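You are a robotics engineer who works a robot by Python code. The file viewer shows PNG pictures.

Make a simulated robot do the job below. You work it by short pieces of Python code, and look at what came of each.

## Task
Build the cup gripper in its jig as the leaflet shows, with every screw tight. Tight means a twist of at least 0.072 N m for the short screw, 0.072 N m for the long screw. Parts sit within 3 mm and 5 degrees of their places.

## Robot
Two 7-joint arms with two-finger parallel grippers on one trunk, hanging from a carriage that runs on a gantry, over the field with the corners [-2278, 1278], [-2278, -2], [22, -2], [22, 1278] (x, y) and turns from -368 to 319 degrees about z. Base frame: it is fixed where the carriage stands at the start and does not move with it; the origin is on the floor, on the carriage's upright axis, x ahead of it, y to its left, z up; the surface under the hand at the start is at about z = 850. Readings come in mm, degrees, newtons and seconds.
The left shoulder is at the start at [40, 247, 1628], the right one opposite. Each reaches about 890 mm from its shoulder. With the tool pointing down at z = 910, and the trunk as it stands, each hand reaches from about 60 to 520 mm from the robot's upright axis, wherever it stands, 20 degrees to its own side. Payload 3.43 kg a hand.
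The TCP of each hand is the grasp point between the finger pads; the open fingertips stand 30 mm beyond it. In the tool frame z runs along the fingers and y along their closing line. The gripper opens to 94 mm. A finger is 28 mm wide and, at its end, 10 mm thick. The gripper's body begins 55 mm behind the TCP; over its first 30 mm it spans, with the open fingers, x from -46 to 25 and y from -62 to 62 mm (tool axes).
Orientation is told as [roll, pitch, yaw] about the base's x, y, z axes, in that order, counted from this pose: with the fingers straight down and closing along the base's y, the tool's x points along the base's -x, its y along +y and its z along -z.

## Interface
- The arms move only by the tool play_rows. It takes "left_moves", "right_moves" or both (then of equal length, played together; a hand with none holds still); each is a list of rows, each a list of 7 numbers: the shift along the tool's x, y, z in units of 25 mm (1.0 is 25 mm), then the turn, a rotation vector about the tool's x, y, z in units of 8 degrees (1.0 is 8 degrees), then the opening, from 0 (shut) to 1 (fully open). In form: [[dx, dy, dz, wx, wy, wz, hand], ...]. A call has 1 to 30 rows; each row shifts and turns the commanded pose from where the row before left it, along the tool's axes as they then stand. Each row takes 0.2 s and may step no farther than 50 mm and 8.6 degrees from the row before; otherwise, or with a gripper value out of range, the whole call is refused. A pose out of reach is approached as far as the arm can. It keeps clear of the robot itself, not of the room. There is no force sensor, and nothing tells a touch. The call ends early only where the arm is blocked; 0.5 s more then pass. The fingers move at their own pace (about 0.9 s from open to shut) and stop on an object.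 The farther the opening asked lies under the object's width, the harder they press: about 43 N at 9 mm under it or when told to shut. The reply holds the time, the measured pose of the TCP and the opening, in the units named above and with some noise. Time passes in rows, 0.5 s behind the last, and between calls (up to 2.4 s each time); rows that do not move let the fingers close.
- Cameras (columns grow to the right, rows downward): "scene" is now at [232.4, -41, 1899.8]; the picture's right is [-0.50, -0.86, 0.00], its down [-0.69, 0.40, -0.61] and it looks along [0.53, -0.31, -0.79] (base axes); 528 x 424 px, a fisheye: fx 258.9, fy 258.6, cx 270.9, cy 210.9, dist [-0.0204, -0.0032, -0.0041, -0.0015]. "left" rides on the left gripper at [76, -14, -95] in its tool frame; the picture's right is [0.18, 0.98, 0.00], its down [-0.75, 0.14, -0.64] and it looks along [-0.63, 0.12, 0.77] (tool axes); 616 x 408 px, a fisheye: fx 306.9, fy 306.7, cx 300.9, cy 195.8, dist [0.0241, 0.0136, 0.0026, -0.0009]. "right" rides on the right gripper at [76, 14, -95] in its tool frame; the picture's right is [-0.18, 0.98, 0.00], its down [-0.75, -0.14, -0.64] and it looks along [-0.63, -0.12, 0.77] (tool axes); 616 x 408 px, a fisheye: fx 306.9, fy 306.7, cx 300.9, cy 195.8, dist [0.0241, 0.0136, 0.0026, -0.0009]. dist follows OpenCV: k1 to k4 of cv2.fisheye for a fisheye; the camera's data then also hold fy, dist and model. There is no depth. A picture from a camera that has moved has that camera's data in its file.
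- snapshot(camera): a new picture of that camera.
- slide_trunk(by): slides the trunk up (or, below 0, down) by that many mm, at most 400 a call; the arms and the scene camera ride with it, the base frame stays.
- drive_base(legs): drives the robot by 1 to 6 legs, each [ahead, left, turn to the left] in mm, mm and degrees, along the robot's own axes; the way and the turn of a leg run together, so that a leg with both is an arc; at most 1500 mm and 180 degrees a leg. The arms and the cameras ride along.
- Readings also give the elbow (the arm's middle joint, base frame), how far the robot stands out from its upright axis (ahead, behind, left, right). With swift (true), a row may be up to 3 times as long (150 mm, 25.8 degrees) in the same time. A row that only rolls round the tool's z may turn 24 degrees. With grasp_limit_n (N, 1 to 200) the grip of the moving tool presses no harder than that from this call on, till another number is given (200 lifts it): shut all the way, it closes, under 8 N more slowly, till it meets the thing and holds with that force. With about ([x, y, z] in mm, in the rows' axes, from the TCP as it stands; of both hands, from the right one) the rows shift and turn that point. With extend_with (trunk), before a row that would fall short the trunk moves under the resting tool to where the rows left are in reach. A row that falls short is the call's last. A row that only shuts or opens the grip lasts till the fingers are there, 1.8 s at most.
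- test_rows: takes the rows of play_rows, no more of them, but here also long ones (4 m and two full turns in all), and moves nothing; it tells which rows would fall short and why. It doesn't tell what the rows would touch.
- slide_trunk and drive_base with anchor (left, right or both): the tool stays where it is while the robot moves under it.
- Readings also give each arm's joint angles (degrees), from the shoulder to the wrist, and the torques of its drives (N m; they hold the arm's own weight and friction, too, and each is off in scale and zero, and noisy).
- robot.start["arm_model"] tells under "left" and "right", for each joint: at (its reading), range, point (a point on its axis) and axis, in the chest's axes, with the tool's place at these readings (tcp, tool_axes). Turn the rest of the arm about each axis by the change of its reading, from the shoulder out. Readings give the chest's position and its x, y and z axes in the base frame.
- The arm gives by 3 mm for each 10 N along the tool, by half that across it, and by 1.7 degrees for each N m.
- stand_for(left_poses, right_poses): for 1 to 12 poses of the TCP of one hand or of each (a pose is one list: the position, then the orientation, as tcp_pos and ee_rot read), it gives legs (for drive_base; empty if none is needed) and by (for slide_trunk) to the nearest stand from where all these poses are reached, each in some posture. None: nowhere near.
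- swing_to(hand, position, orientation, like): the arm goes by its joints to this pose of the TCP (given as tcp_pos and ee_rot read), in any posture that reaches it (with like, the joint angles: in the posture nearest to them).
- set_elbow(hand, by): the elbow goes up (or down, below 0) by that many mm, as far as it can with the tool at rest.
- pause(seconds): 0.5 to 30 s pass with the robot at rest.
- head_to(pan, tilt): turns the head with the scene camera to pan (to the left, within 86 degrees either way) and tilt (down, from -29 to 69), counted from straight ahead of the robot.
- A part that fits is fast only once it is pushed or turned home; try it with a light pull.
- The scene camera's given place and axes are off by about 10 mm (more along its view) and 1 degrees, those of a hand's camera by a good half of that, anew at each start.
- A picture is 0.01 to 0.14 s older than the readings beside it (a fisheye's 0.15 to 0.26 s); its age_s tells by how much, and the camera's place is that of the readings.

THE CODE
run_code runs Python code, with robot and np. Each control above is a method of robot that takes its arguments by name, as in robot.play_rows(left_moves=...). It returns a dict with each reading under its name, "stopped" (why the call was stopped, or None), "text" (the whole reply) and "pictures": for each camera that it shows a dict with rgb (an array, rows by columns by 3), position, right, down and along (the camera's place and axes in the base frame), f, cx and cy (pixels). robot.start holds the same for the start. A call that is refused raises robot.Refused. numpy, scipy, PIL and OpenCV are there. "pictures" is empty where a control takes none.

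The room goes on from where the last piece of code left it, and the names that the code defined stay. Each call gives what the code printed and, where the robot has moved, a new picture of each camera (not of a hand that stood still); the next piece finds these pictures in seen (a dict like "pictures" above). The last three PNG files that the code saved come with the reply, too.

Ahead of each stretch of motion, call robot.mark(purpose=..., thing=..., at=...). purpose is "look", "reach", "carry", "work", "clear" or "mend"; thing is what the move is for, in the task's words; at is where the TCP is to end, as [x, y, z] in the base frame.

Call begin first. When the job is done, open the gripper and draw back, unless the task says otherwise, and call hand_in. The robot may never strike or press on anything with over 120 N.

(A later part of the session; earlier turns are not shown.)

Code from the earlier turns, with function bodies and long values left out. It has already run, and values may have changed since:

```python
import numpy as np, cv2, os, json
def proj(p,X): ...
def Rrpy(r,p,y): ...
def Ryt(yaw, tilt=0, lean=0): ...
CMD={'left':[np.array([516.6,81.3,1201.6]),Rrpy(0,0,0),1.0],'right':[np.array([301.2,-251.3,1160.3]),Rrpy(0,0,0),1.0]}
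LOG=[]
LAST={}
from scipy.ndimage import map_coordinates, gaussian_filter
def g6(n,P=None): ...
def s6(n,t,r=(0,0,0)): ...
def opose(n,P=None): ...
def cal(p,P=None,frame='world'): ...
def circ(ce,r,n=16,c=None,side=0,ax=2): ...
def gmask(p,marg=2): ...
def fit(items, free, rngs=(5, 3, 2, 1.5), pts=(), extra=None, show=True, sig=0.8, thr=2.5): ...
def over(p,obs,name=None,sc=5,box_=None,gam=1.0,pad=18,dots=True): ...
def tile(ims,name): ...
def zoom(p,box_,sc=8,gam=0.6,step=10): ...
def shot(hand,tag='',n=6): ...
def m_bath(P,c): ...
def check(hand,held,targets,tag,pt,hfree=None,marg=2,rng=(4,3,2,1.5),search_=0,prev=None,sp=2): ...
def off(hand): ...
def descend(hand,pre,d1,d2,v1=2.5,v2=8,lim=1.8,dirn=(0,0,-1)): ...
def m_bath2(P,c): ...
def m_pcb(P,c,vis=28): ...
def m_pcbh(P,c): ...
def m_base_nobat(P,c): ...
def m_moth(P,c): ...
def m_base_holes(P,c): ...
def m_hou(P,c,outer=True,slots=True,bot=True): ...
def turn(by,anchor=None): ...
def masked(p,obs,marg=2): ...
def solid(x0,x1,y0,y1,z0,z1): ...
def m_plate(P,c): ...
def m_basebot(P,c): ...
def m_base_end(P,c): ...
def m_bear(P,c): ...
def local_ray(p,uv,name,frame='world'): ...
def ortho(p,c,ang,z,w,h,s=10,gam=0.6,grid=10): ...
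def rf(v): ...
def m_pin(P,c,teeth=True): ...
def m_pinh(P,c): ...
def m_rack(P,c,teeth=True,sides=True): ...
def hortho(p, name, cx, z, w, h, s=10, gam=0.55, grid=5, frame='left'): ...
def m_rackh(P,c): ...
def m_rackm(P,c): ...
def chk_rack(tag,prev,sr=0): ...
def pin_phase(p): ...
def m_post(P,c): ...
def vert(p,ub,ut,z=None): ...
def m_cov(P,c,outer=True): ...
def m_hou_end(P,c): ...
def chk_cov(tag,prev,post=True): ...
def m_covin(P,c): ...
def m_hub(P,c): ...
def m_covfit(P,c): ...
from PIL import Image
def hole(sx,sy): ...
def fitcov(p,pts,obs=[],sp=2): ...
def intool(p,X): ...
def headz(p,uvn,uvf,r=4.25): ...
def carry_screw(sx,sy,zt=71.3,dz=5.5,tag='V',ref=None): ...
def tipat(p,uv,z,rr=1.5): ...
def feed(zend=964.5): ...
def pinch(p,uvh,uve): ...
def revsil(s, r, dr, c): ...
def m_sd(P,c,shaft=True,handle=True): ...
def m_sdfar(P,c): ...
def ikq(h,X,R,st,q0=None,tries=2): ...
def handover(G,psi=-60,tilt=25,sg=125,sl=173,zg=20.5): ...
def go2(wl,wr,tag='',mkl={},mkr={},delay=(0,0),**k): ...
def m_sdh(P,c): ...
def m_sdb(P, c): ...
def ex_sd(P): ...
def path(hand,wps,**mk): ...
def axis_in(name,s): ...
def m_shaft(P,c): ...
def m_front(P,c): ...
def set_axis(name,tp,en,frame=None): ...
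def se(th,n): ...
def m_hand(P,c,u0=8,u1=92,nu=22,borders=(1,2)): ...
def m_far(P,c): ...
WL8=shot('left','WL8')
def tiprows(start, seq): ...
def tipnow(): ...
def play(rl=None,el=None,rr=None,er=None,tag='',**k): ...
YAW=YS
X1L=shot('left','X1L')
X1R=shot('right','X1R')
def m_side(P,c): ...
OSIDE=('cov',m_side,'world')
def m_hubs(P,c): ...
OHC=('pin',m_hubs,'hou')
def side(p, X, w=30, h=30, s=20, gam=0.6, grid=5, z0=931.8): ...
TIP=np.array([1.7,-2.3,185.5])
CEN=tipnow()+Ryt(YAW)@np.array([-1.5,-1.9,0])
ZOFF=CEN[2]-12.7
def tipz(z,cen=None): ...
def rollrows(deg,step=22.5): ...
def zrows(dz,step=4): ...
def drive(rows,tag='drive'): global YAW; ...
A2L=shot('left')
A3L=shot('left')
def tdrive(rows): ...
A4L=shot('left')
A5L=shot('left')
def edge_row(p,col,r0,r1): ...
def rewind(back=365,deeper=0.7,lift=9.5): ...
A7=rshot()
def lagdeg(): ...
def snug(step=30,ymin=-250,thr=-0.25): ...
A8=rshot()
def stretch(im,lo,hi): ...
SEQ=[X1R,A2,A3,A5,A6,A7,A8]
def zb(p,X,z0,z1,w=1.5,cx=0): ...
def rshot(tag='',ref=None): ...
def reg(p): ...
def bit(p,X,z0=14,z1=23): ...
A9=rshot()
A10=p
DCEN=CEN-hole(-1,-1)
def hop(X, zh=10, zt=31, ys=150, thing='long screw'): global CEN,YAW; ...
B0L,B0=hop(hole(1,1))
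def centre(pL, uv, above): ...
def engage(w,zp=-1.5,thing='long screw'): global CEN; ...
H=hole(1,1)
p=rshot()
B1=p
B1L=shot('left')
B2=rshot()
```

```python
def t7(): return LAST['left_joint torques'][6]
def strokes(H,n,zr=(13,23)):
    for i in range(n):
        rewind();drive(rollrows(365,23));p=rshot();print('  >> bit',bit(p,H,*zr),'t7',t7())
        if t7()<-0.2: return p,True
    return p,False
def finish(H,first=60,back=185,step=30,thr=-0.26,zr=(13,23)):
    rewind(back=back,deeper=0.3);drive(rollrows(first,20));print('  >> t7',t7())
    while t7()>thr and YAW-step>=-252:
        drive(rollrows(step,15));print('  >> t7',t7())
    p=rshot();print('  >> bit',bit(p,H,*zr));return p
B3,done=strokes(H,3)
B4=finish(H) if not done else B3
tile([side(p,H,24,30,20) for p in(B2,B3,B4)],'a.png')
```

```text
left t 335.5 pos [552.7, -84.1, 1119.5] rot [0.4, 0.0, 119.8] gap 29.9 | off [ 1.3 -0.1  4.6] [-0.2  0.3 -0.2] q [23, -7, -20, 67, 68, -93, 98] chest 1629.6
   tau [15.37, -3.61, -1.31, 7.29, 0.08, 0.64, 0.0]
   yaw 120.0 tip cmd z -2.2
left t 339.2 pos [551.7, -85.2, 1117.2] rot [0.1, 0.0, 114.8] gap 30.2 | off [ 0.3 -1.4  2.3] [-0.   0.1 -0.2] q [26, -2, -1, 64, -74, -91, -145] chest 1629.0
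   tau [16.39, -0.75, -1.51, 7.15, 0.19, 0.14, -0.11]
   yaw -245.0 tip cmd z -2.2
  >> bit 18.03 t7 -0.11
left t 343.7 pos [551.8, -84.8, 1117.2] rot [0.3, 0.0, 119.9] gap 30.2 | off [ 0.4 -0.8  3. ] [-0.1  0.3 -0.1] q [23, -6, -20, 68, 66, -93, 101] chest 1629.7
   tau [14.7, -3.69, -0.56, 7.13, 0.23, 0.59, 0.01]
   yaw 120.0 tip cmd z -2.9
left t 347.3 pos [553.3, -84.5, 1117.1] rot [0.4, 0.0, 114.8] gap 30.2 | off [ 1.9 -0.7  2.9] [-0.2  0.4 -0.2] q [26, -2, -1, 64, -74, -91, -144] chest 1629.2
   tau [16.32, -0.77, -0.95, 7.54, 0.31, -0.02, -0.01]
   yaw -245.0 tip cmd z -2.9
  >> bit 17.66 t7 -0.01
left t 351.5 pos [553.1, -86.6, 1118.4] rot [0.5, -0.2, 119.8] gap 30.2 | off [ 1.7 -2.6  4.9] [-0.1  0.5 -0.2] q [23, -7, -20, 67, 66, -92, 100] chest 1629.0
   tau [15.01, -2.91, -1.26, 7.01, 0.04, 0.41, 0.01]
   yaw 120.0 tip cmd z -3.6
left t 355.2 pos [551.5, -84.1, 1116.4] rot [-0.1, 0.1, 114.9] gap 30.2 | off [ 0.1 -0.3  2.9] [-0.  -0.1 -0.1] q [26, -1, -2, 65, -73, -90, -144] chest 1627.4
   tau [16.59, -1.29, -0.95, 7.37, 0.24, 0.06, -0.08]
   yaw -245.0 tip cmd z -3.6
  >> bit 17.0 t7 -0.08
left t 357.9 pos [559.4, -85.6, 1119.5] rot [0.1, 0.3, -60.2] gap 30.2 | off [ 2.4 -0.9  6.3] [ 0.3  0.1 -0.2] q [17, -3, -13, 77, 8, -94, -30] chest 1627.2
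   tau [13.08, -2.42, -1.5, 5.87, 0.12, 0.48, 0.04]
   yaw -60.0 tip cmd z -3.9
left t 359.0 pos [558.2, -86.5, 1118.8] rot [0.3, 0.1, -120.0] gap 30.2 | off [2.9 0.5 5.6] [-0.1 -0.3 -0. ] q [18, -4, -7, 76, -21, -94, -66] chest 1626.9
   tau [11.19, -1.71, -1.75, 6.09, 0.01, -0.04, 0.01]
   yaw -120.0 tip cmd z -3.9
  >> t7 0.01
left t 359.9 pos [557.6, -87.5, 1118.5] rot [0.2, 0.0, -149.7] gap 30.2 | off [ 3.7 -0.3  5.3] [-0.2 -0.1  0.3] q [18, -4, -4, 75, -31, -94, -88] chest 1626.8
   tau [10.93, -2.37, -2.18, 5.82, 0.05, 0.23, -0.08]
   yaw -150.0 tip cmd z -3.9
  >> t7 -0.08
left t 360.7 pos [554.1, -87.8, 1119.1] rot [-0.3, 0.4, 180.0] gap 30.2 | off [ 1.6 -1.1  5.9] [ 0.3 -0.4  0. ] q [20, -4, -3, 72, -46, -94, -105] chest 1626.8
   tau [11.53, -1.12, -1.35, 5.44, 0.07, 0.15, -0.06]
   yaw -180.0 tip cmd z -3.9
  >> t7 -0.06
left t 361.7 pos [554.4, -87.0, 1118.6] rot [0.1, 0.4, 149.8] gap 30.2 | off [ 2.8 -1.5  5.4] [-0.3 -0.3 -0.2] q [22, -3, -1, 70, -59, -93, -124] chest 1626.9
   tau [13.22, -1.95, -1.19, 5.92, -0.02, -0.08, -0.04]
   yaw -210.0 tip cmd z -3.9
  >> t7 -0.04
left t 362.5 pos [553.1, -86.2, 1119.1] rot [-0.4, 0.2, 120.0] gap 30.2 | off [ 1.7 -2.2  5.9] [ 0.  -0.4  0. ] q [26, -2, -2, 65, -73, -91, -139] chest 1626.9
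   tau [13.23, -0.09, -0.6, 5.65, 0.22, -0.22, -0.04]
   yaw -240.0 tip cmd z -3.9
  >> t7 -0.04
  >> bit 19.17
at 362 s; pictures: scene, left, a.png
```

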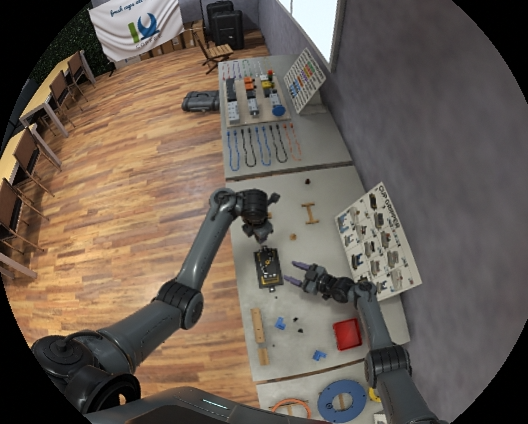

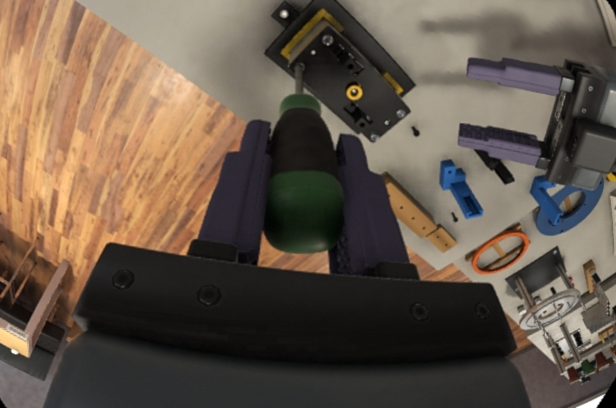

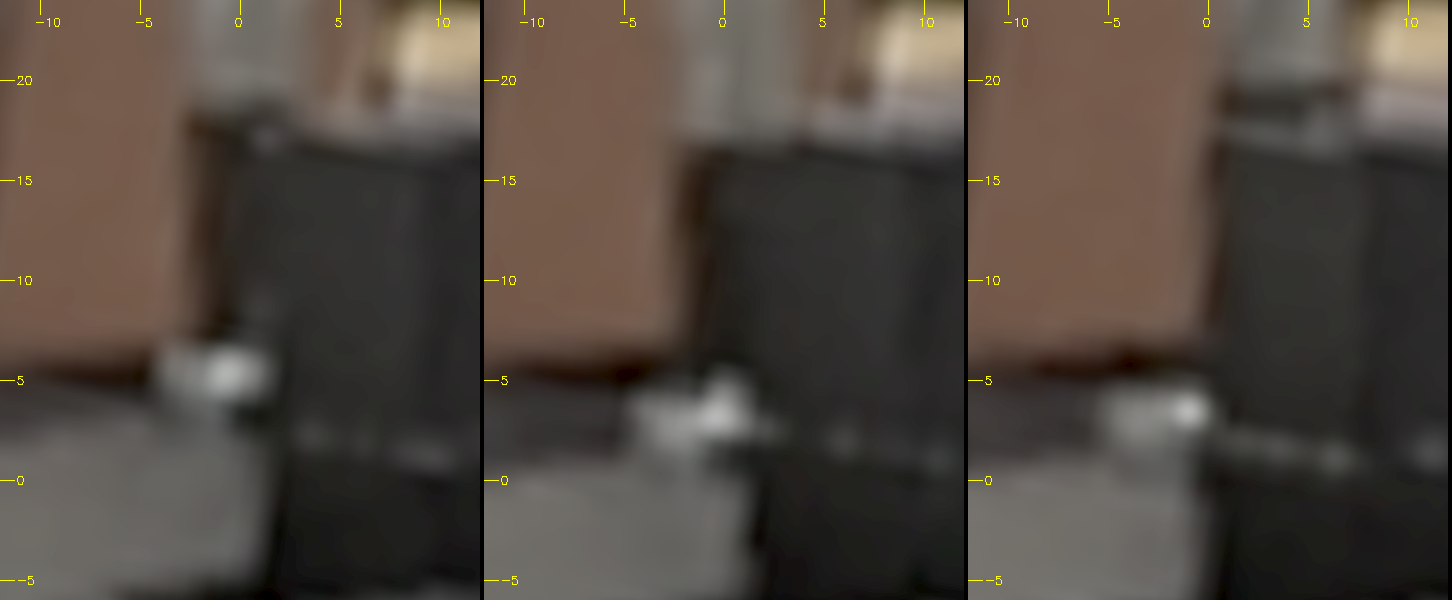

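```python
B4L=shot('left')
tile([zoom(B4L,(278,45,318,85),15,0.6),zoom(B4L,(255,50,350,262),3,0.7,20),zoom(WL8,(255,50,350,262),3,0.7,20)],'a.png')
print(round(edge_row(B4L,302,160,185),2),round(edge_row(B4L,300,102,116),2))
tile([over(p,[OSIDE,OHC],sc=4,gam=.6,box_=(215,0,395,130)) for p in(B3,B4)],'b.png')
print(g6(B3['id']),g6(B4['id']),g6(X1R['id']))
print(CEN-hole(1,1))
for t,c,p,r in LOG[-40:]:
    if c=='left': print(t,r['left_ee_rot'],r['left_tcp_pos'],(np.array(r['left_tcp_pos'])+Rrpy(*r['left_ee_rot'])@TIP-hole(1,1)).round(1))
```

```text
169.9 107.74
(array([-3.1812721 , -4.47057946, -4.30178803]), array([ 0.08658702, -0.02115113, -0.35627795])) (array([-2.81941674, -4.79497711, -4.03863761]), array([ 0.08658702, -0.02115113, -0.35627795])) (array([-2.86145291, -4.76244789, -4.34616995]), array([ 0.08658702, -0.02115113, -0.35627795]))
[ 1.67533919  1.27593204 -0.2       ]
WL4 [0.0, 0.1, -160.1] [455.4, 67.1, 1084.6] [-96.  155.6 -32.7]
WL5 [0.0, -25.0, -60.0] [376.5, -106.0, 1219.8] [-139.6  -88.1  119.2]
WL6 [-0.1, -25.0, -60.0] [397.7, -139.5, 1142.3] [-118.7 -121.7   41.7]
WL7 [-0.5, -25.2, -59.1] [398.1, -139.3, 1142.3] [-118.  -122.1   42. ]
WL8 [-0.2, -25.0, -60.0] [397.9, -139.4, 1142.1] [-118.8 -121.8   41.5]
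X1L [-0.1, 0.2, 127.7] [446.3, -123.2, 1130.3] [-102.7  -37.8   13. ]
 [-0.1, 0.0, 127.6] [447.8, -119.6, 1119.8] [-101.6  -33.7    2.5]
 [-0.1, 0.1, -7.4] [452.7, -117.3, 1118.1] [-102.2  -34.     0.8]
 [0.0, 0.0, 179.8] [448.1, -122.0, 1118.2] [-102.7  -34.1    0.9]
 [0.2, -0.1, 134.6] [448.4, -120.8, 1118.3] [-102.  -35.    1.]
 [0.1, 0.2, 130.0] [447.2, -120.2, 1119.0] [-102.3  -35.1    1.7]
 [-0.1, 0.0, 149.8] [551.5, -84.7, 1128.3] [ 1.8  2.3 11. ]
 [-0.1, -0.6, 149.6] [553.5, -86.7, 1119.4] [2.1 1.3 2.1]
 [-0.4, 0.2, 120.0] [553.1, -86.2, 1119.1] [ 4.9 -0.8  1.8]
at 362 s; pictures: a.png, b.png
```

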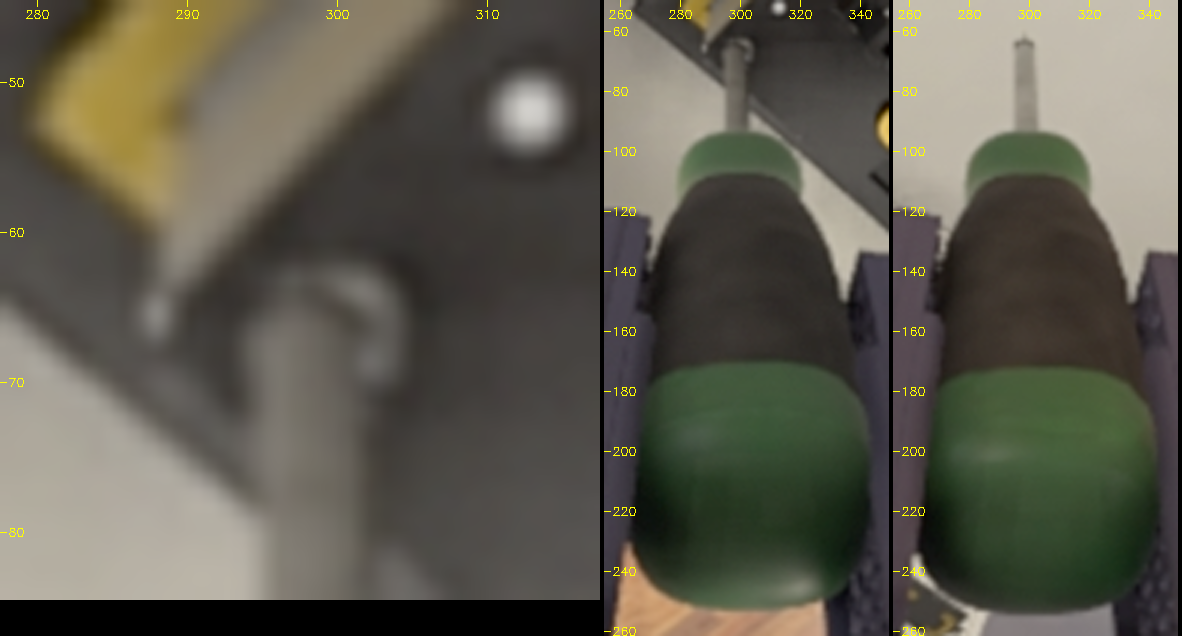

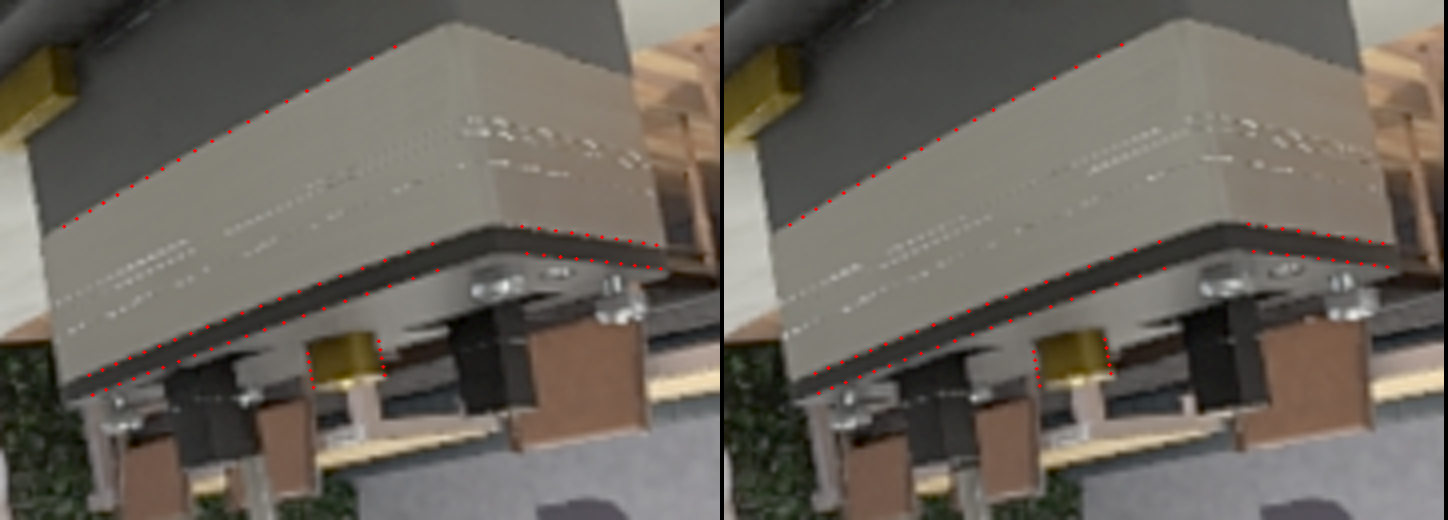

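```python
HZ={(-1,-1):2.3,(1,1):2.5,(1,-1):5.3,(-1,1):5.3}
def m_top(P,c):
    E=[circ((52*sx,18*sy,z),4.6,18) for (sx,sy),z in HZ.items()]+[circ((52*s,0,0),2.2,8) for s in(-1,1)]+[circ((0,0,10.0),6.9,18)]
    return E
OTOP=('cov',m_top,'world')
def sdmask(p):
    m=gmask(p);cv2.fillPoly(m,[np.array([(294,62),(303,62),(304,90),(322,96),(345,140),(350,260),(260,260),(268,130),(277,96),(294,90)],np.int32)],1);p['mask']=m
def fitjig(p,show=False,init=None):
    sdmask(p)
    s6(p['id'],init if init is not None else (-1.5,-1.2,0))
    best=None;t0=g6(p['id'])[0]
    # coarse search: bright discs on the dark cover
    I=gaussian_filter(p['rgb'].astype(float).mean(2),0.8);t,R=opose('cov');a=np.arange(12)*np.pi/6;C=np.stack([np.cos(a),np.sin(a),0*a],1)
    ce=[(np.array([52*sx,18*sy,z]),3.3,6.2) for (sx,sy),z in HZ.items()]+[(np.array([52.*s,0,0]),1.,3.6) for s in(-1,1)]+[(np.array([0,0,10.]),5.3,8.6)]
    Xi=np.array([c+C*r0 for c,r0,r1 in ce])@R.T+t;Xo=np.array([c+C*r1 for c,r0,r1 in ce])@R.T+t;q=cal(p)
    for dx in np.arange(-4,4.1,.5):
        for dy in np.arange(-4,4.1,.5):
            ui,uo=proj(q,Xi-[dx,dy,0]),proj(q,Xo-[dx,dy,0]);ok=np.ones(ui.shape[:2],bool)
            for u in(ui,uo): ok&=(u[...,1]>1)&(u[...,1]<400)&(p['mask'][np.clip(np.round(u[...,1]).astype(int),0,407),np.clip(np.round(u[...,0]).astype(int),0,615)]==0)
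            f=lambda u:np.log(map_coordinates(I,[u[...,1],u[...,0]],order=1,mode='nearest')+8)
            sc=((f(ui)-f(uo))*ok).sum()
            if best is None or sc>best[0]: best=(sc,dx,dy)
    t1=t0+[best[1],best[2],0];s6(p['id'],t1)
    fit([(p,[OTOP])],{p['id']+'.x':(t1[0],1.),p['id']+'.y':(t1[1],1.),p['id']+'.c':(0,.3)},rngs=(1.5,1.5),show=show)
    return p
for n,p,h in(('A2L',A2L,(-1,-1)),('A3L',A3L,(-1,-1)),('A4L',A4L,(-1,-1)),('A5L',A5L,(-1,-1)),('X1L',X1L,(-1,-1)),('B0L',B0L,(1,1)),('B1L',B1L,(1,1)),('B4L',B4L,(1,1))):
    fitjig(p);print(n,g6(p['id'])[0].round(1),intool(p,hole(*h)+[0,0,4]).round(1))
tile([over(p,[OTOP],sc=4,gam=.6,box_=(215,0,395,150)) for p in(A3L,B4L)],'a.png')
```

```text
A2L [-2.6 -2.   0. ] [  0.9  -1.8 182.8]
A3L [-1.6 -1.4  0. ] [  3.3  -2.4 182.6]
A4L [-0.7 -1.5  0. ] [  1.7  -2.3 182.9]
A5L [-3.2 -1.6  0. ] [  2.7  -4.2 182.7]
X1L [-0.2 -1.4  0. ] [  0.   -4.1 194.3]
B0L [-1.3 -1.2  0. ] [  2.6  -1.6 192.9]
B1L [-0.7 -1.6  0. ] [  1.1  -2.7 184.2]
B4L [ 0.2 -2.7  0. ] [ -3.7  -0.6 183.4]
at 362 s; pictures: a.png
```

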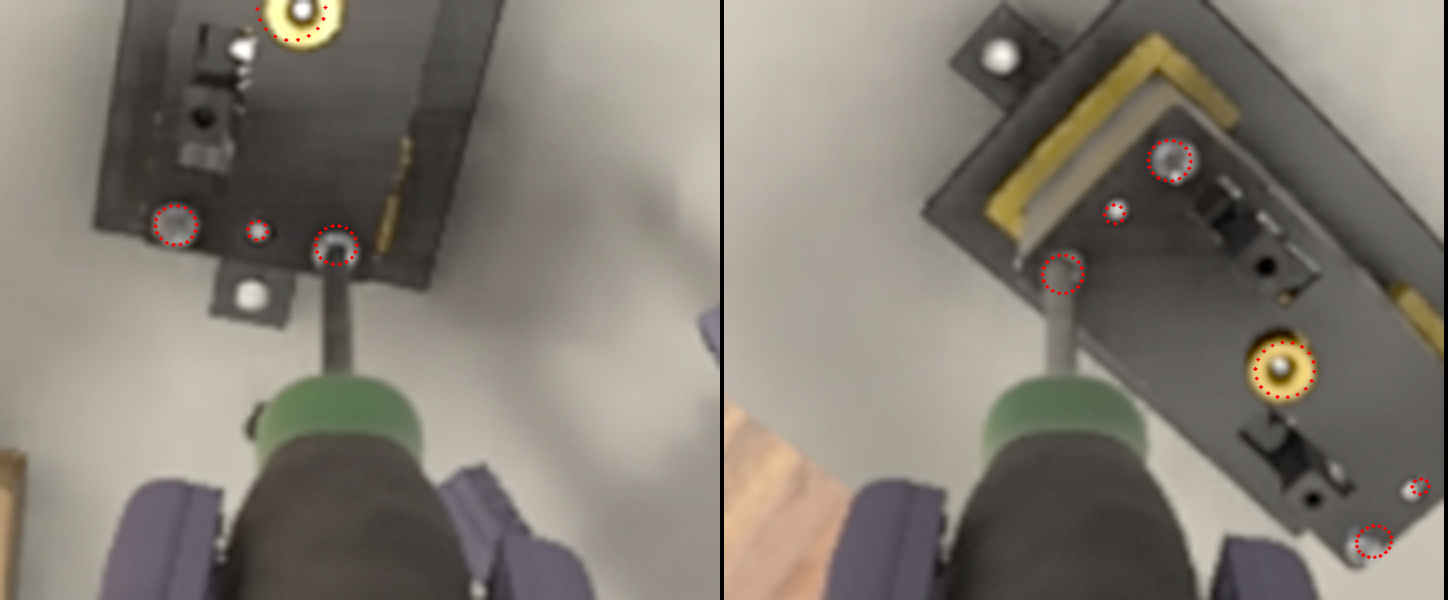

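```python
def headpx(p,r=5.2,c0=(298.5,62.5),span=5):
    I=np.log(gaussian_filter(p['rgb'].astype(float).mean(2),0.4)+10);a=np.radians(np.arange(-215,36,10));C=np.stack([np.cos(a),np.sin(a)],1)
    g=np.arange(-span,span+.01,0.1);U=np.stack(np.meshgrid(g+c0[0],g+c0[1]),-1)[:,:,None,:]
    f=lambda k:map_coordinates(I,[(U+C*k)[...,1],(U+C*k)[...,0]],order=1)
    D=f(r-0.9)-f(r+0.9);S=(np.sign(D)*np.sqrt(np.abs(D))).mean(2);i,j=np.unravel_index(S.argmax(),S.shape);return np.array([g[j]+c0[0],g[i]+c0[1]]),S.max()
def showhead(p,uv,r=5.2,sc=12):
    im=zoom(p,(284,48,314,80),sc,0.55);cv2.circle(im,(int((uv[0]-284+.5)*sc),int((uv[1]-48+.5)*sc)),int(r*sc),(255,0,0),1);return im
ims=[]
for n,p in(('A2L',A2L),('A3L',A3L),('A4L',A4L),('A5L',A5L),('X1L',X1L),('B0L',B0L),('B1L',B1L),('B4L',B4L)):
    uv,s_=headpx(p);print(n,uv.round(1),round(s_,2));ims.append(showhead(p,uv))
Image.fromarray(np.vstack([np.hstack(ims[:4]),np.hstack(ims[4:])])).save('a.png')
```

```text
A2L [298.2  62.5] 0.84
A3L [298.3  62.6] 0.98
A4L [298.5  62.5] 0.79
A5L [298.1  63.1] 0.74
X1L [296.5  61. ] 0.79
B0L [298.9  59.5] 0.93
B1L [297.7  62.9] 0.9
B4L [299.2  67. ] 0.73
at 362 s; pictures: a.png
```

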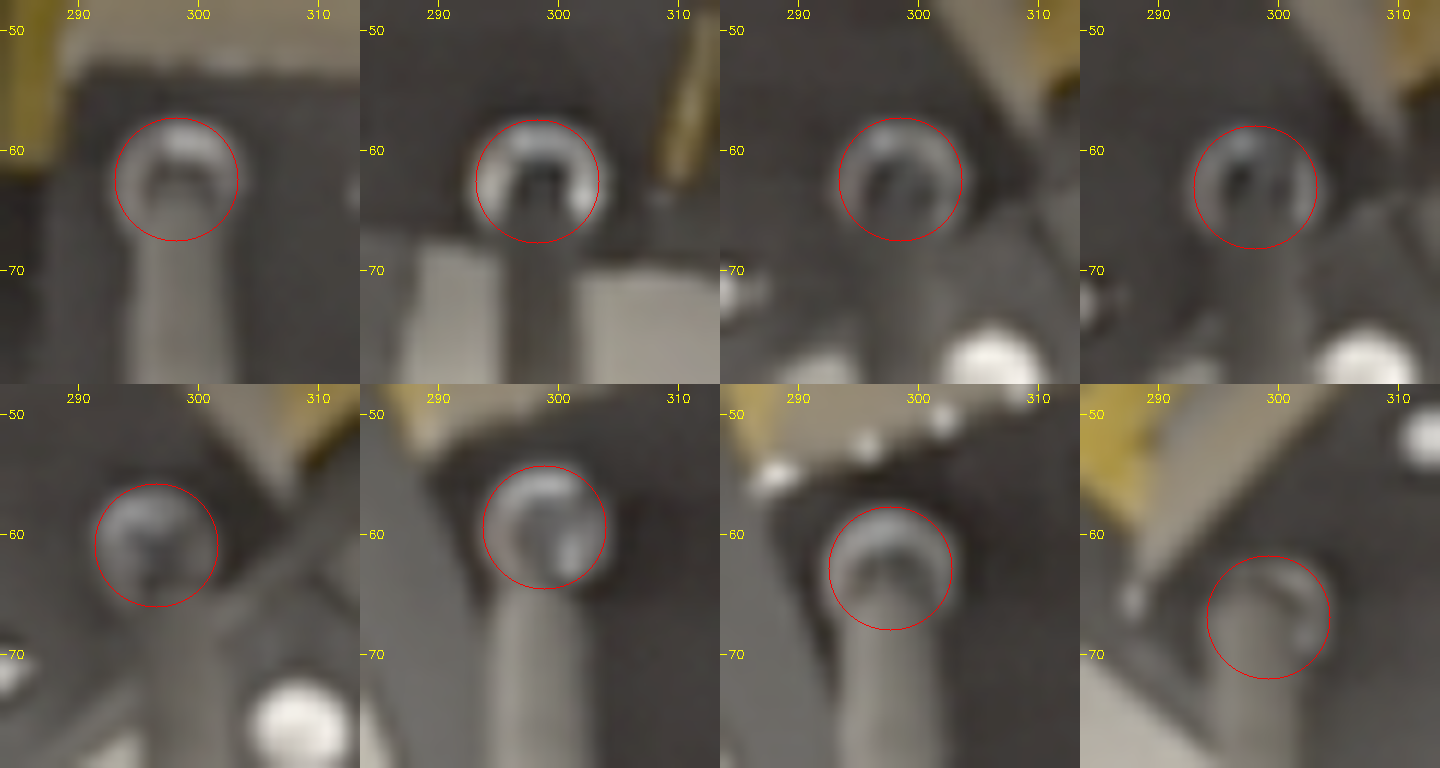

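```python
EREF=np.array([298.1,63.3])
def shiftrows(w,dzs):
    # world shift w in the first row, then the drops
    R=CMD['left'][1];d=R.T@np.array([w[0],w[1],0.]);rows=[[0.,0.,-dz/25,0.,0.,0.,0.] for dz in dzs];rows[0][0]=d[0]/25;rows[0][1]=d[1]/25;return rows
def aim(above,r=5.2):
    p=shot('left');uv,s_=headpx(p,r,c0=(EREF[0],EREF[1]-above*0.28));d=tipat(p,uv,182+above,0)-tipat(p,EREF,182,0);d[2]=0
    print('  head px',uv.round(1),round(s_,2),'shift',d[:2].round(1));assert s_>0.45 and np.linalg.norm(d)<4.6
    return CMD['left'][1]@d,p,uv
def seated(r=5.2,update=True):
    global EREF
    p=shot('left');uv,s_=headpx(p,r,c0=EREF);ok=np.linalg.norm(uv-EREF)<1.5;print('  engaged px',uv.round(1),round(s_,2),ok)
    if ok and update: EREF=0.6*EREF+0.4*uv
    return ok,p,uv
robot.mark(purpose='mend',thing='long screw',at=[552.5,-85.6,1116.])
w=hole(1,1)+[0.9,1.8,0]-tipnow()
drive(zrows(9.5,5)+shiftrows(w,[0.5])+rollrows(-180,23)+zrows(0))
w,pa,ua=aim(7)
drive(shiftrows(w,[-1,-5.5,-3.5]))
ok,pb,ub=seated();B5=rshot();print('bit',bit(B5,H,13,23))
tile([showhead(pa,ua),showhead(pb,ub),side(B5,H,24,30,13)],'a.png')
```

```text
left t 365.0 pos [555.3, -82.3, 1125.0] rot [0.2, -0.1, -60.3] gap 30.2 | off [-1.   1.8  1.8] [ 0.  -0.2 -0.3] q [16, -3, -12, 79, 7, -95, -29] chest 1626.7
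   tau [16.19, -2.72, -0.86, 9.1, 0.04, 0.0, -0.11]
   yaw -60.0 tip cmd z 6.1
  head px [297.9  59.7] 0.92 shift [ 1.5 -0.5]
left t 365.9 pos [554.4, -82.6, 1116.1] rot [0.1, 0.1, -60.3] gap 30.2 | off [-0.7  0.5  2.9] [ 0.1 -0.  -0.3] q [16, -3, -12, 77, 6, -94, -29] chest 1626.8
   tau [14.8, -3.4, -1.45, 7.8, 0.11, 0.23, 0.0]
   yaw -60.0 tip cmd z -3.9
  engaged px [298.1  63.1] 0.88 True
bit 18.1
at 366 s; pictures: scene, left, a.png
```

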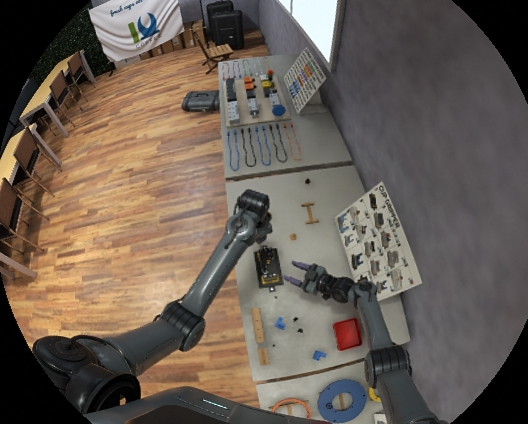

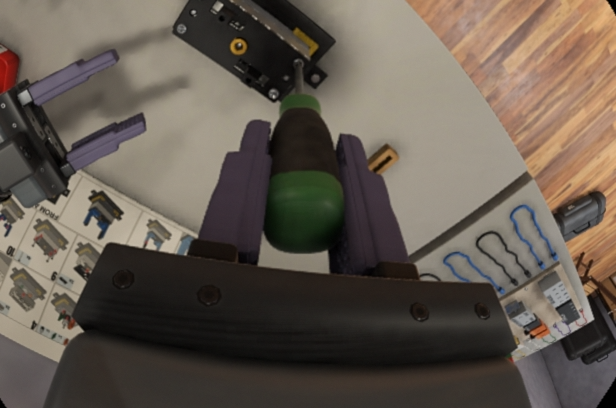

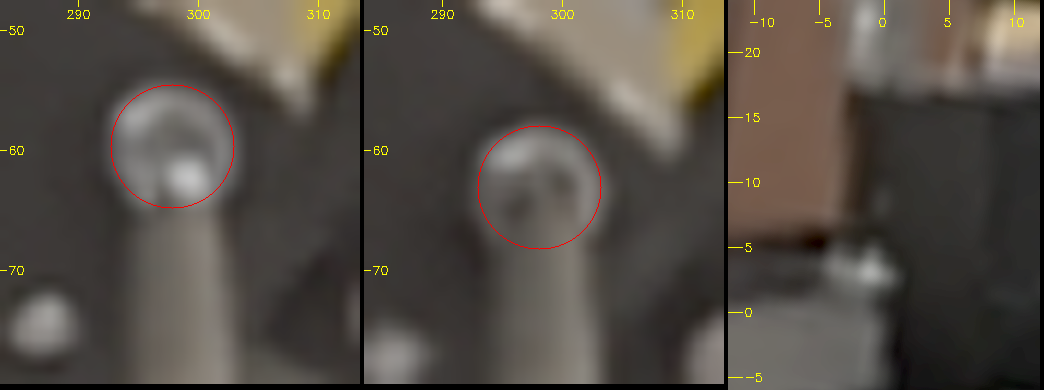

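```python
robot.mark(purpose='work',thing='long screw',at=[552.5,-85.6,1115.])
def snug(first=60,step=30,thr=-0.25,pre=[]):
    drive(pre+rollrows(first,20));print('  >> t7',t7());assert seated()[0]
    while t7()>thr and YAW-step>=-258:
        drive(rollrows(step,15));print('  >> t7',t7())
    return t7()<=thr
print(snug(66))
B6=rshot();print('bit',bit(B6,H,13,23),seated()[0])
tile([side(p,H,24,30,20) for p in(B3,B5,B6)],'a.png')
```

```text
left t 367.2 pos [555.6, -84.5, 1116.2] rot [-0.1, -0.3, -126.4] gap 30.2 | off [2.5 1.  3. ] [-0.2  0.3 -0.4] q [18, -4, -5, 76, -26, -94, -69] chest 1626.7
   tau [13.31, -3.42, -2.71, 8.12, -0.01, 0.14, -0.01]
   yaw -126.0 tip cmd z -3.9
  >> t7 -0.01
  engaged px [298.1  63.3] 0.87 True
left t 368.1 pos [552.7, -84.8, 1115.4] rot [0.2, 0.2, -156.2] gap 30.2 | off [1.1 0.8 2.2] [-0.1 -0.3 -0.2] q [18, -4, -4, 75, -36, -94, -90] chest 1627.6
   tau [13.98, -2.75, -1.77, 6.94, -0.12, -0.14, -0.2]
   yaw -156.0 tip cmd z -3.9
  >> t7 -0.2
left t 369.1 pos [553.2, -85.8, 1117.7] rot [0.1, 0.2, 173.8] gap 30.2 | off [ 2.9 -0.9  4.5] [-0.1 -0.2 -0.2] q [19, -4, -2, 73, -45, -94, -112] chest 1627.6
   tau [14.78, -1.86, -1.39, 7.43, -0.21, -0.13, -0.2]
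   yaw -186.0 tip cmd z -3.9
  >> t7 -0.2
left t 369.9 pos [549.9, -84.3, 1116.5] rot [-0.1, 0.3, 143.8] gap 30.2 | off [ 0.4 -0.6  3.3] [-0.1 -0.3 -0.2] q [22, -3, -1, 70, -60, -93, -129] chest 1627.6
   tau [15.82, -2.39, -1.34, 6.89, -0.22, -0.11, -0.35]
   yaw -216.0 tip cmd z -3.9
  >> t7 -0.35
True
  engaged px [297.9  63. ] 0.85 True
bit 17.15 True
at 370 s; pictures: scene, left, a.png
```

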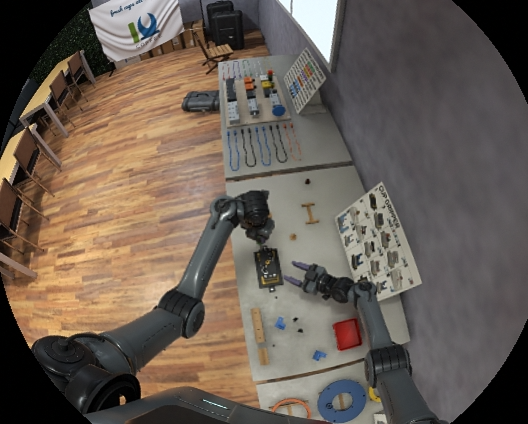

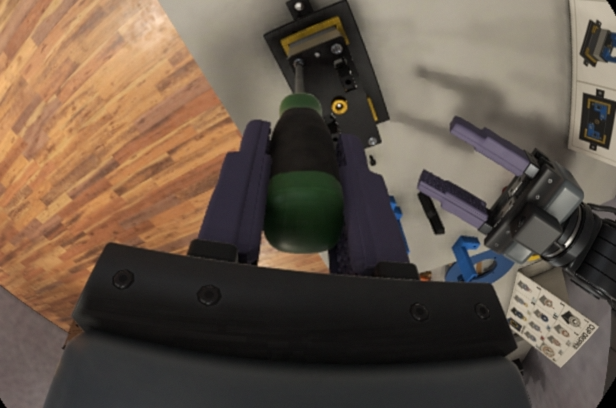

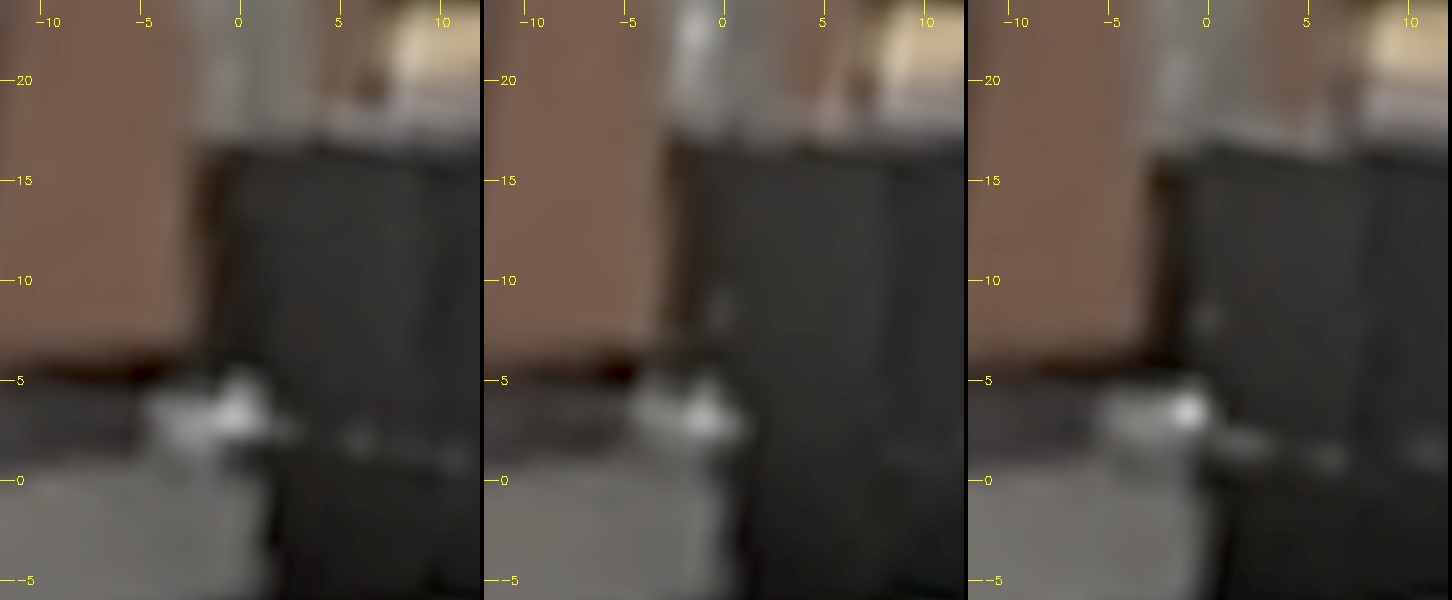

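```python
DCEN=np.array([0.6,1.9,0])
def stroke(above,drops,deg,r=5.2):
    w,pa,ua=aim(above,r)
    drive(shiftrows(w,drops)+rollrows(deg,23))
    ok,pb,ub=seated(r);assert ok,'bit not in the cross'
    return pa,ua,pb,ub
def unwind(back,lift=9.5): drive(zrows(lift,5)+rollrows(-back,23.9)+zrows(0))
def do_screw(H,zt=31,thing='long screw'):
    hop(H,zt=zt)
    robot.mark(purpose='work',thing=thing,at=[float(H[0]),float(H[1]),1115.])
    stroke(9,[-1.5,-6,-4],395);p=rshot();print('  >> bit',bit(p,H,14,24),'t7',t7());ps=[p]
    for i in range(3):
        unwind(365);stroke(6.5,[-1,-5.5,-3.7],365);p=rshot();ps.append(p);print('  >> bit',bit(p,H,13,23),'t7',t7())
        if t7()<-0.2: return ps
    unwind(185);w,pa,ua=aim(6.5)
    print('TIGHT',snug(90,pre=shiftrows(w,[-1,-5.5,-3.3])))
    ps.append(rshot());return ps
H=hole(1,-1);PS3=do_screw(H,zt=14)
tile([side(p,H,20,30,16) for p in PS3],'a.png')
```

```text
left t 374.6 pos [551.9, -121.9, 1129.3] rot [-0.1, -0.2, 149.8] gap 30.2 | off [ 1.3 -1.   2.2] [ 0.2  0.1 -0.2] q [27, -10, -22, 61, 69, -91, 130] chest 1627.2
   tau [18.69, -5.46, -1.76, 8.39, 0.21, 0.06, -0.1]
  head px [299.5  60.5] 0.9 shift [0.3 1.3]
left t 379.1 pos [551.8, -120.3, 1118.8] rot [-0.1, -0.3, 114.9] gap 30.2 | off [1.8 0.1 3.2] [ 0.3  0.  -0.1] q [31, -1, -11, 57, -72, -85, -138] chest 1628.1
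   tau [18.36, -3.46, -0.21, 7.26, 0.16, 0.37, -0.07]
   yaw -245.0 tip cmd z -1.5
  engaged px [298.4  62.3] 0.84 True
  >> bit 19.3 t7 -0.07
left t 383.4 pos [550.3, -120.6, 1127.5] rot [0.1, -0.1, 119.6] gap 30.2 | off [0.3 0.  2.4] [ 0.   0.1 -0.4] q [27, -11, -21, 61, 70, -90, 99] chest 1627.7
   tau [18.1, -5.45, -2.22, 8.57, 0.23, -0.03, -0.02]
   yaw 120.0 tip cmd z 8.0
  head px [297.8  60.6] 0.92 shift [ 0.3 -0.5]
left t 387.8 pos [551.6, -120.2, 1119.0] rot [-0.1, -0.4, 114.6] gap 30.2 | off [1.  0.2 4.1] [ 0.4  0.1 -0.4] q [32, -1, -11, 57, -73, -85, -137] chest 1627.2
   tau [17.49, -2.36, -0.3, 7.98, 0.14, 0.42, -0.11]
   yaw -245.0 tip cmd z -2.2
  engaged px [298.   63.3] 0.72 True
  >> bit 18.01 t7 -0.11
left t 391.9 pos [551.8, -122.0, 1124.8] rot [0.0, -0.4, 119.8] gap 30.3 | off [ 1.3 -1.3  0.4] [ 0.3  0.2 -0.2] q [27, -11, -21, 60, 69, -90, 99] chest 1627.8
   tau [18.88, -5.17, -1.62, 8.28, 0.15, 0.12, -0.07]
   yaw 120.0 tip cmd z 7.3
  head px [298.1  61.1] 0.88 shift [ 0.1 -0.1]
left t 396.1 pos [552.1, -120.7, 1116.9] rot [0.3, -0.4, 114.6] gap 30.3 | off [ 1.4 -0.3  2.7] [ 0.2  0.4 -0.4] q [32, 0, -12, 56, -73, -84, -137] chest 1627.6
   tau [18.75, -2.45, 0.0, 7.54, 0.19, 0.4, -0.05]
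   yaw -245.0 tip cmd z -2.9
  engaged px [297.9  63.6] 0.75 True
  >> bit 17.35 t7 -0.05
left t 400.3 pos [551.1, -120.7, 1126.5] rot [-0.1, -0.3, 119.9] gap 30.3 | off [ 0.5 -0.   2.8] [ 0.3  0.1 -0.1] q [27, -11, -21, 61, 68, -90, 100] chest 1627.7
   tau [17.64, -5.37, -1.8, 8.79, 0.1, 0.05, -0.11]
   yaw 120.0 tip cmd z 6.6
  head px [297.2  61.5] 0.86 shift [-0.3 -0.8]
left t 404.5 pos [551.8, -119.9, 1117.4] rot [0.0, -0.4, 114.7] gap 30.3 | off [ 0.6 -0.1  3.9] [ 0.4  0.2 -0.3] q [32, 0, -12, 56, -74, -83, -136] chest 1627.2
   tau [17.44, -1.47, 0.11, 7.75, 0.31, 0.01, -0.05]
   yaw -245.0 tip cmd z -3.6
  engaged px [298.1  63.1] 0.79 True
  >> bit 16.59 t7 -0.05
left t 407.0 pos [556.4, -122.0, 1124.6] rot [0.1, -0.2, -60.2] gap 30.2 | off [-0.4 -1.3  1.6] [-0.1 -0.2 -0.2] q [20, -5, -16, 73, 11, -94, -29] chest 1627.6
   tau [16.65, -3.99, -1.11, 9.13, 0.09, 0.04, -0.09]
   yaw -60.0 tip cmd z 5.9
  head px [298.3  60.3] 0.9 shift [ 1.  -0.1]
left t 409.0 pos [553.9, -123.5, 1116.6] rot [-0.2, -0.1, -150.5] gap 30.2 | off [ 0.8 -1.1  3.4] [ 0.1  0.2 -0.5] q [23, -5, -8, 68, -34, -92, -82] chest 1627.6
   tau [16.61, -2.31, -1.23, 7.71, 0.04, 0.0, -0.21]
   yaw -150.0 tip cmd z -3.9
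  >> t7 -0.21
  engaged px [298.6  62.9] 0.87 True
left t 409.8 pos [553.6, -122.0, 1116.0] rot [0.0, -0.2, 179.5] gap 30.2 | off [ 1.9 -0.2  2.8] [ 0.   0.2 -0.5] q [24, -4, -7, 66, -46, -91, -102] chest 1627.5
   tau [16.78, -3.28, -1.92, 7.75, -0.02, 0.15, -0.12]
   yaw -180.0 tip cmd z -3.9
  >> t7 -0.12
left t 410.6 pos [551.9, -121.5, 1116.9] rot [0.0, -0.3, 150.0] gap 30.2 | off [ 1.1 -0.8  3.7] [ 0.1  0.3 -0. ] q [28, -3, -7, 62, -60, -89, -117] chest 1627.5
   tau [16.57, -2.24, -0.53, 7.12, 0.05, -0.14, -0.19]
   yaw -210.0 tip cmd z -3.9
  >> t7 -0.19
left t 411.3 pos [551.6, -119.6, 1116.1] rot [0.1, 0.0, 120.0] gap 30.2 | off [ 1.  -0.4  2.9] [-0.1  0.1 -0. ] q [31, -1, -10, 58, -71, -85, -134] chest 1628.2
   tau [16.94, -1.59, -0.69, 7.32, -0.1, 0.08, -0.33]
   yaw -240.0 tip cmd z -3.9
  >> t7 -0.33
TIGHT True
at 411 s; pictures: scene, left, a.png
```

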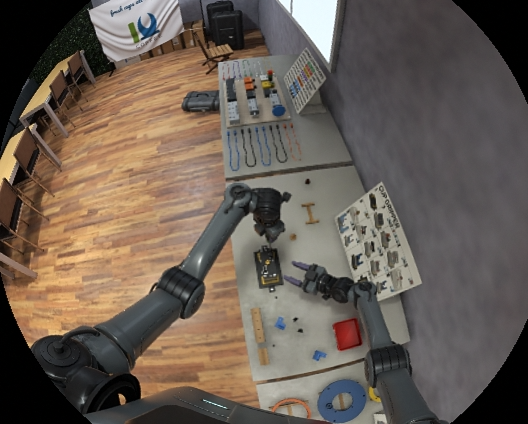

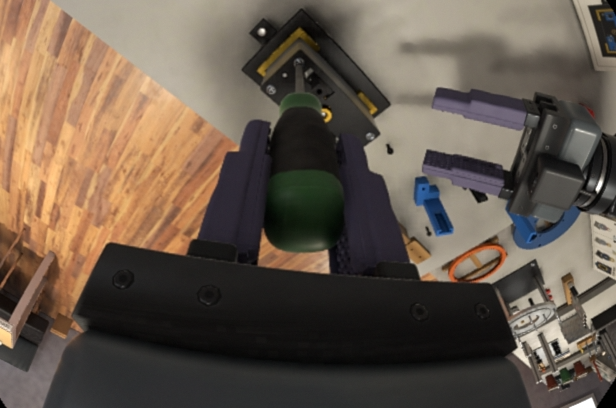

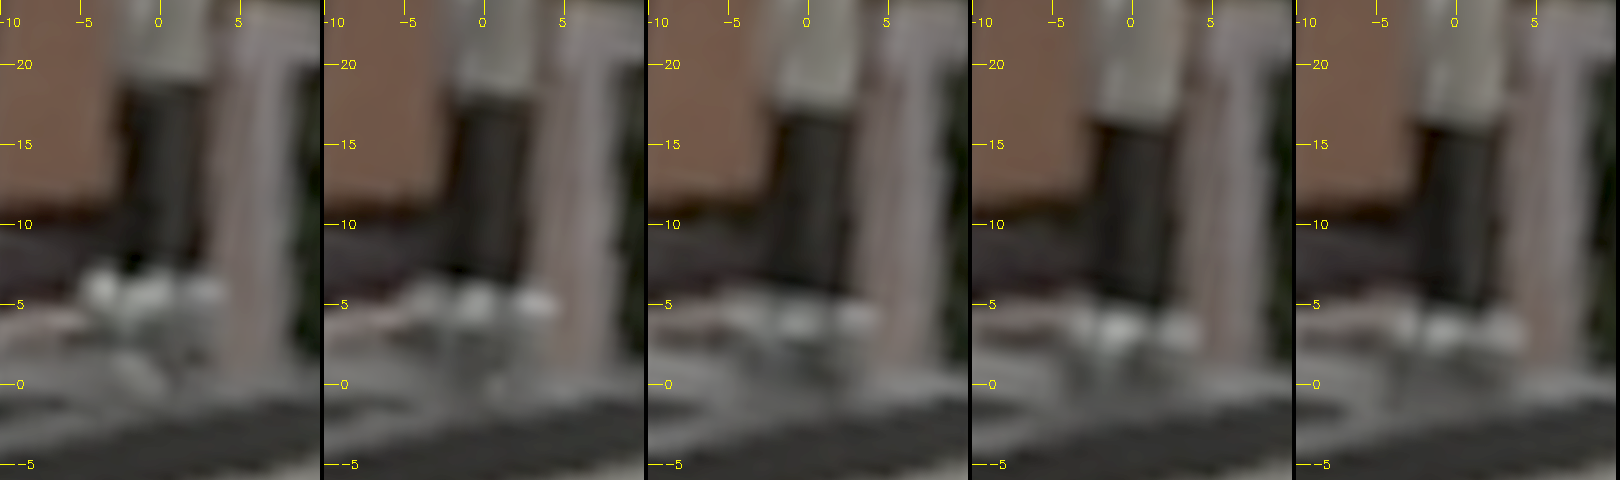

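```python
H=hole(-1,1);PS4=do_screw(H,zt=31)
tile([side(p,H,20,30,16) for p in PS4],'a.png')
```

```text
Traceback (most recent call last):
  File "code198", line 2, in <module>
    H=hole(-1,1);PS4=do_screw(H,zt=31)
                     ~~~~~~~~^^^^^^^^^
  File "code197", line 10, in do_screw
    hop(H,zt=zt)
    ~~~^^^^^^^^^
  File "code189", line 16, in hop
    rl,el=tiprows(CMD['left'],seq);t=robot.test_rows(left_moves=rl)['text'];assert 'every row is in reach' in t,t
                                                                                   ^^^^^^^^^^^^^^^^^^^^^^^^^^^^
AssertionError: left hand would fall short: row 14, 15, 16, 17, 18, 19, 20, 21, 22, 23 (row 14: joint 5, 7 at its end (1 is at the shoulder); short by 2.0 mm and 3.0 degrees; another posture of the arm reaches the last pose; with extend_with the robot looks for a place from which the rows are in reach)
at 411 s; pictures: scene
```

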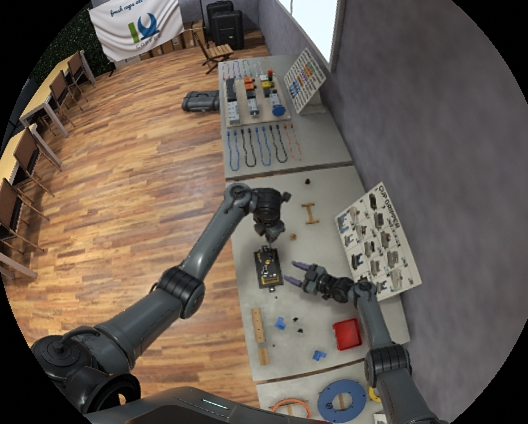

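```python
def hopseq(X,zh=10,zt=31,ys=150,a=0.12,b=0.72,up=0.22,dn=0.76):
    P0=tipnow();z0=P0[2]-ZOFF;C1=np.array([X[0],X[1],0.])+DCEN;y0=YAW
    def at(f,z): return np.array([*(P0[:2]+(C1[:2]-P0[:2])*f),ZOFF+z])
    seq=[(at(0,z0+3),Ryt(y0+2)),(at(0,z0+9),Ryt(y0+2)),(at(0,z0+13),Ryt(y0+2))];y0+=2
    n=max(7,int(np.ceil((ys-y0)/23.5+1.2)));wt=np.array([.6]+[1.]*(n-3)+[.8,.4]);cum=np.cumsum(wt)/wt.sum()
    sm=lambda x:(lambda x:x*x*(3-2*x))(np.clip(x,0,1))
    for c in cum:
        z=z0+13+(zt-z0-13)*sm(c/up) if c<dn else zt+(zh+2-zt)*sm((c-dn)/(1-dn))
        seq.append((at(sm((c-a)/b),z),Ryt(y0+(ys-y0)*c)))
    seq+=[(at(1,zh),Ryt(ys))]*2
    return seq,at(1,0)
for k in(dict(a=0.06,b=0.36,up=0.12,dn=0.42),dict(a=0.06,b=0.5,up=0.14,dn=0.55),dict(a=0.5,b=0.4,up=0.5,dn=0.86),dict(a=0.35,b=0.5,up=0.4,dn=0.8)):
    seq,c_=hopseq(H,**k);rl,el=tiprows(CMD['left'],seq);print(k,robot.test_rows(left_moves=rl)['text'][:150])
    print('   ',robot.test_rows(left_moves=rl+[[0,0,0,0,0,395/8/4,0]]*4)['text'][:150])
```

```text
{'a': 0.06, 'b': 0.36, 'up': 0.12, 'dn': 0.42} left hand would fall short: row 14, 15, 16, 17, 18, 19, 20, 21, 22, 23 (row 14: joint 5, 7 at its end (1 is at the shoulder); short by 1.0 mm and 7.0 
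    left hand would fall short: row 14, 15, 16, 17, 18, 19, 20, 21, 22, 23, 24, 25 (row 14: joint 5, 7 at its end (1 is at the shoulder); short by 1.0 mm 
{'a': 0.06, 'b': 0.5, 'up': 0.14, 'dn': 0.55} left hand would fall short: row 14, 15, 16, 17, 18, 19, 20, 21, 22, 23 (row 14: joint 5, 7 at its end (1 is at the shoulder); short by 1.0 mm and 8.0 
    left hand would fall short: row 14, 15, 16, 17, 18, 19, 20, 21, 22, 23, 24, 25 (row 14: joint 5, 7 at its end (1 is at the shoulder); short by 1.0 mm 
{'a': 0.5, 'b': 0.4, 'up': 0.5, 'dn': 0.86} every row is in reach
    every row is in reach
{'a': 0.35, 'b': 0.5, 'up': 0.4, 'dn': 0.8} every row is in reach
    every row is in reach
at 411 s; pictures: scene
```

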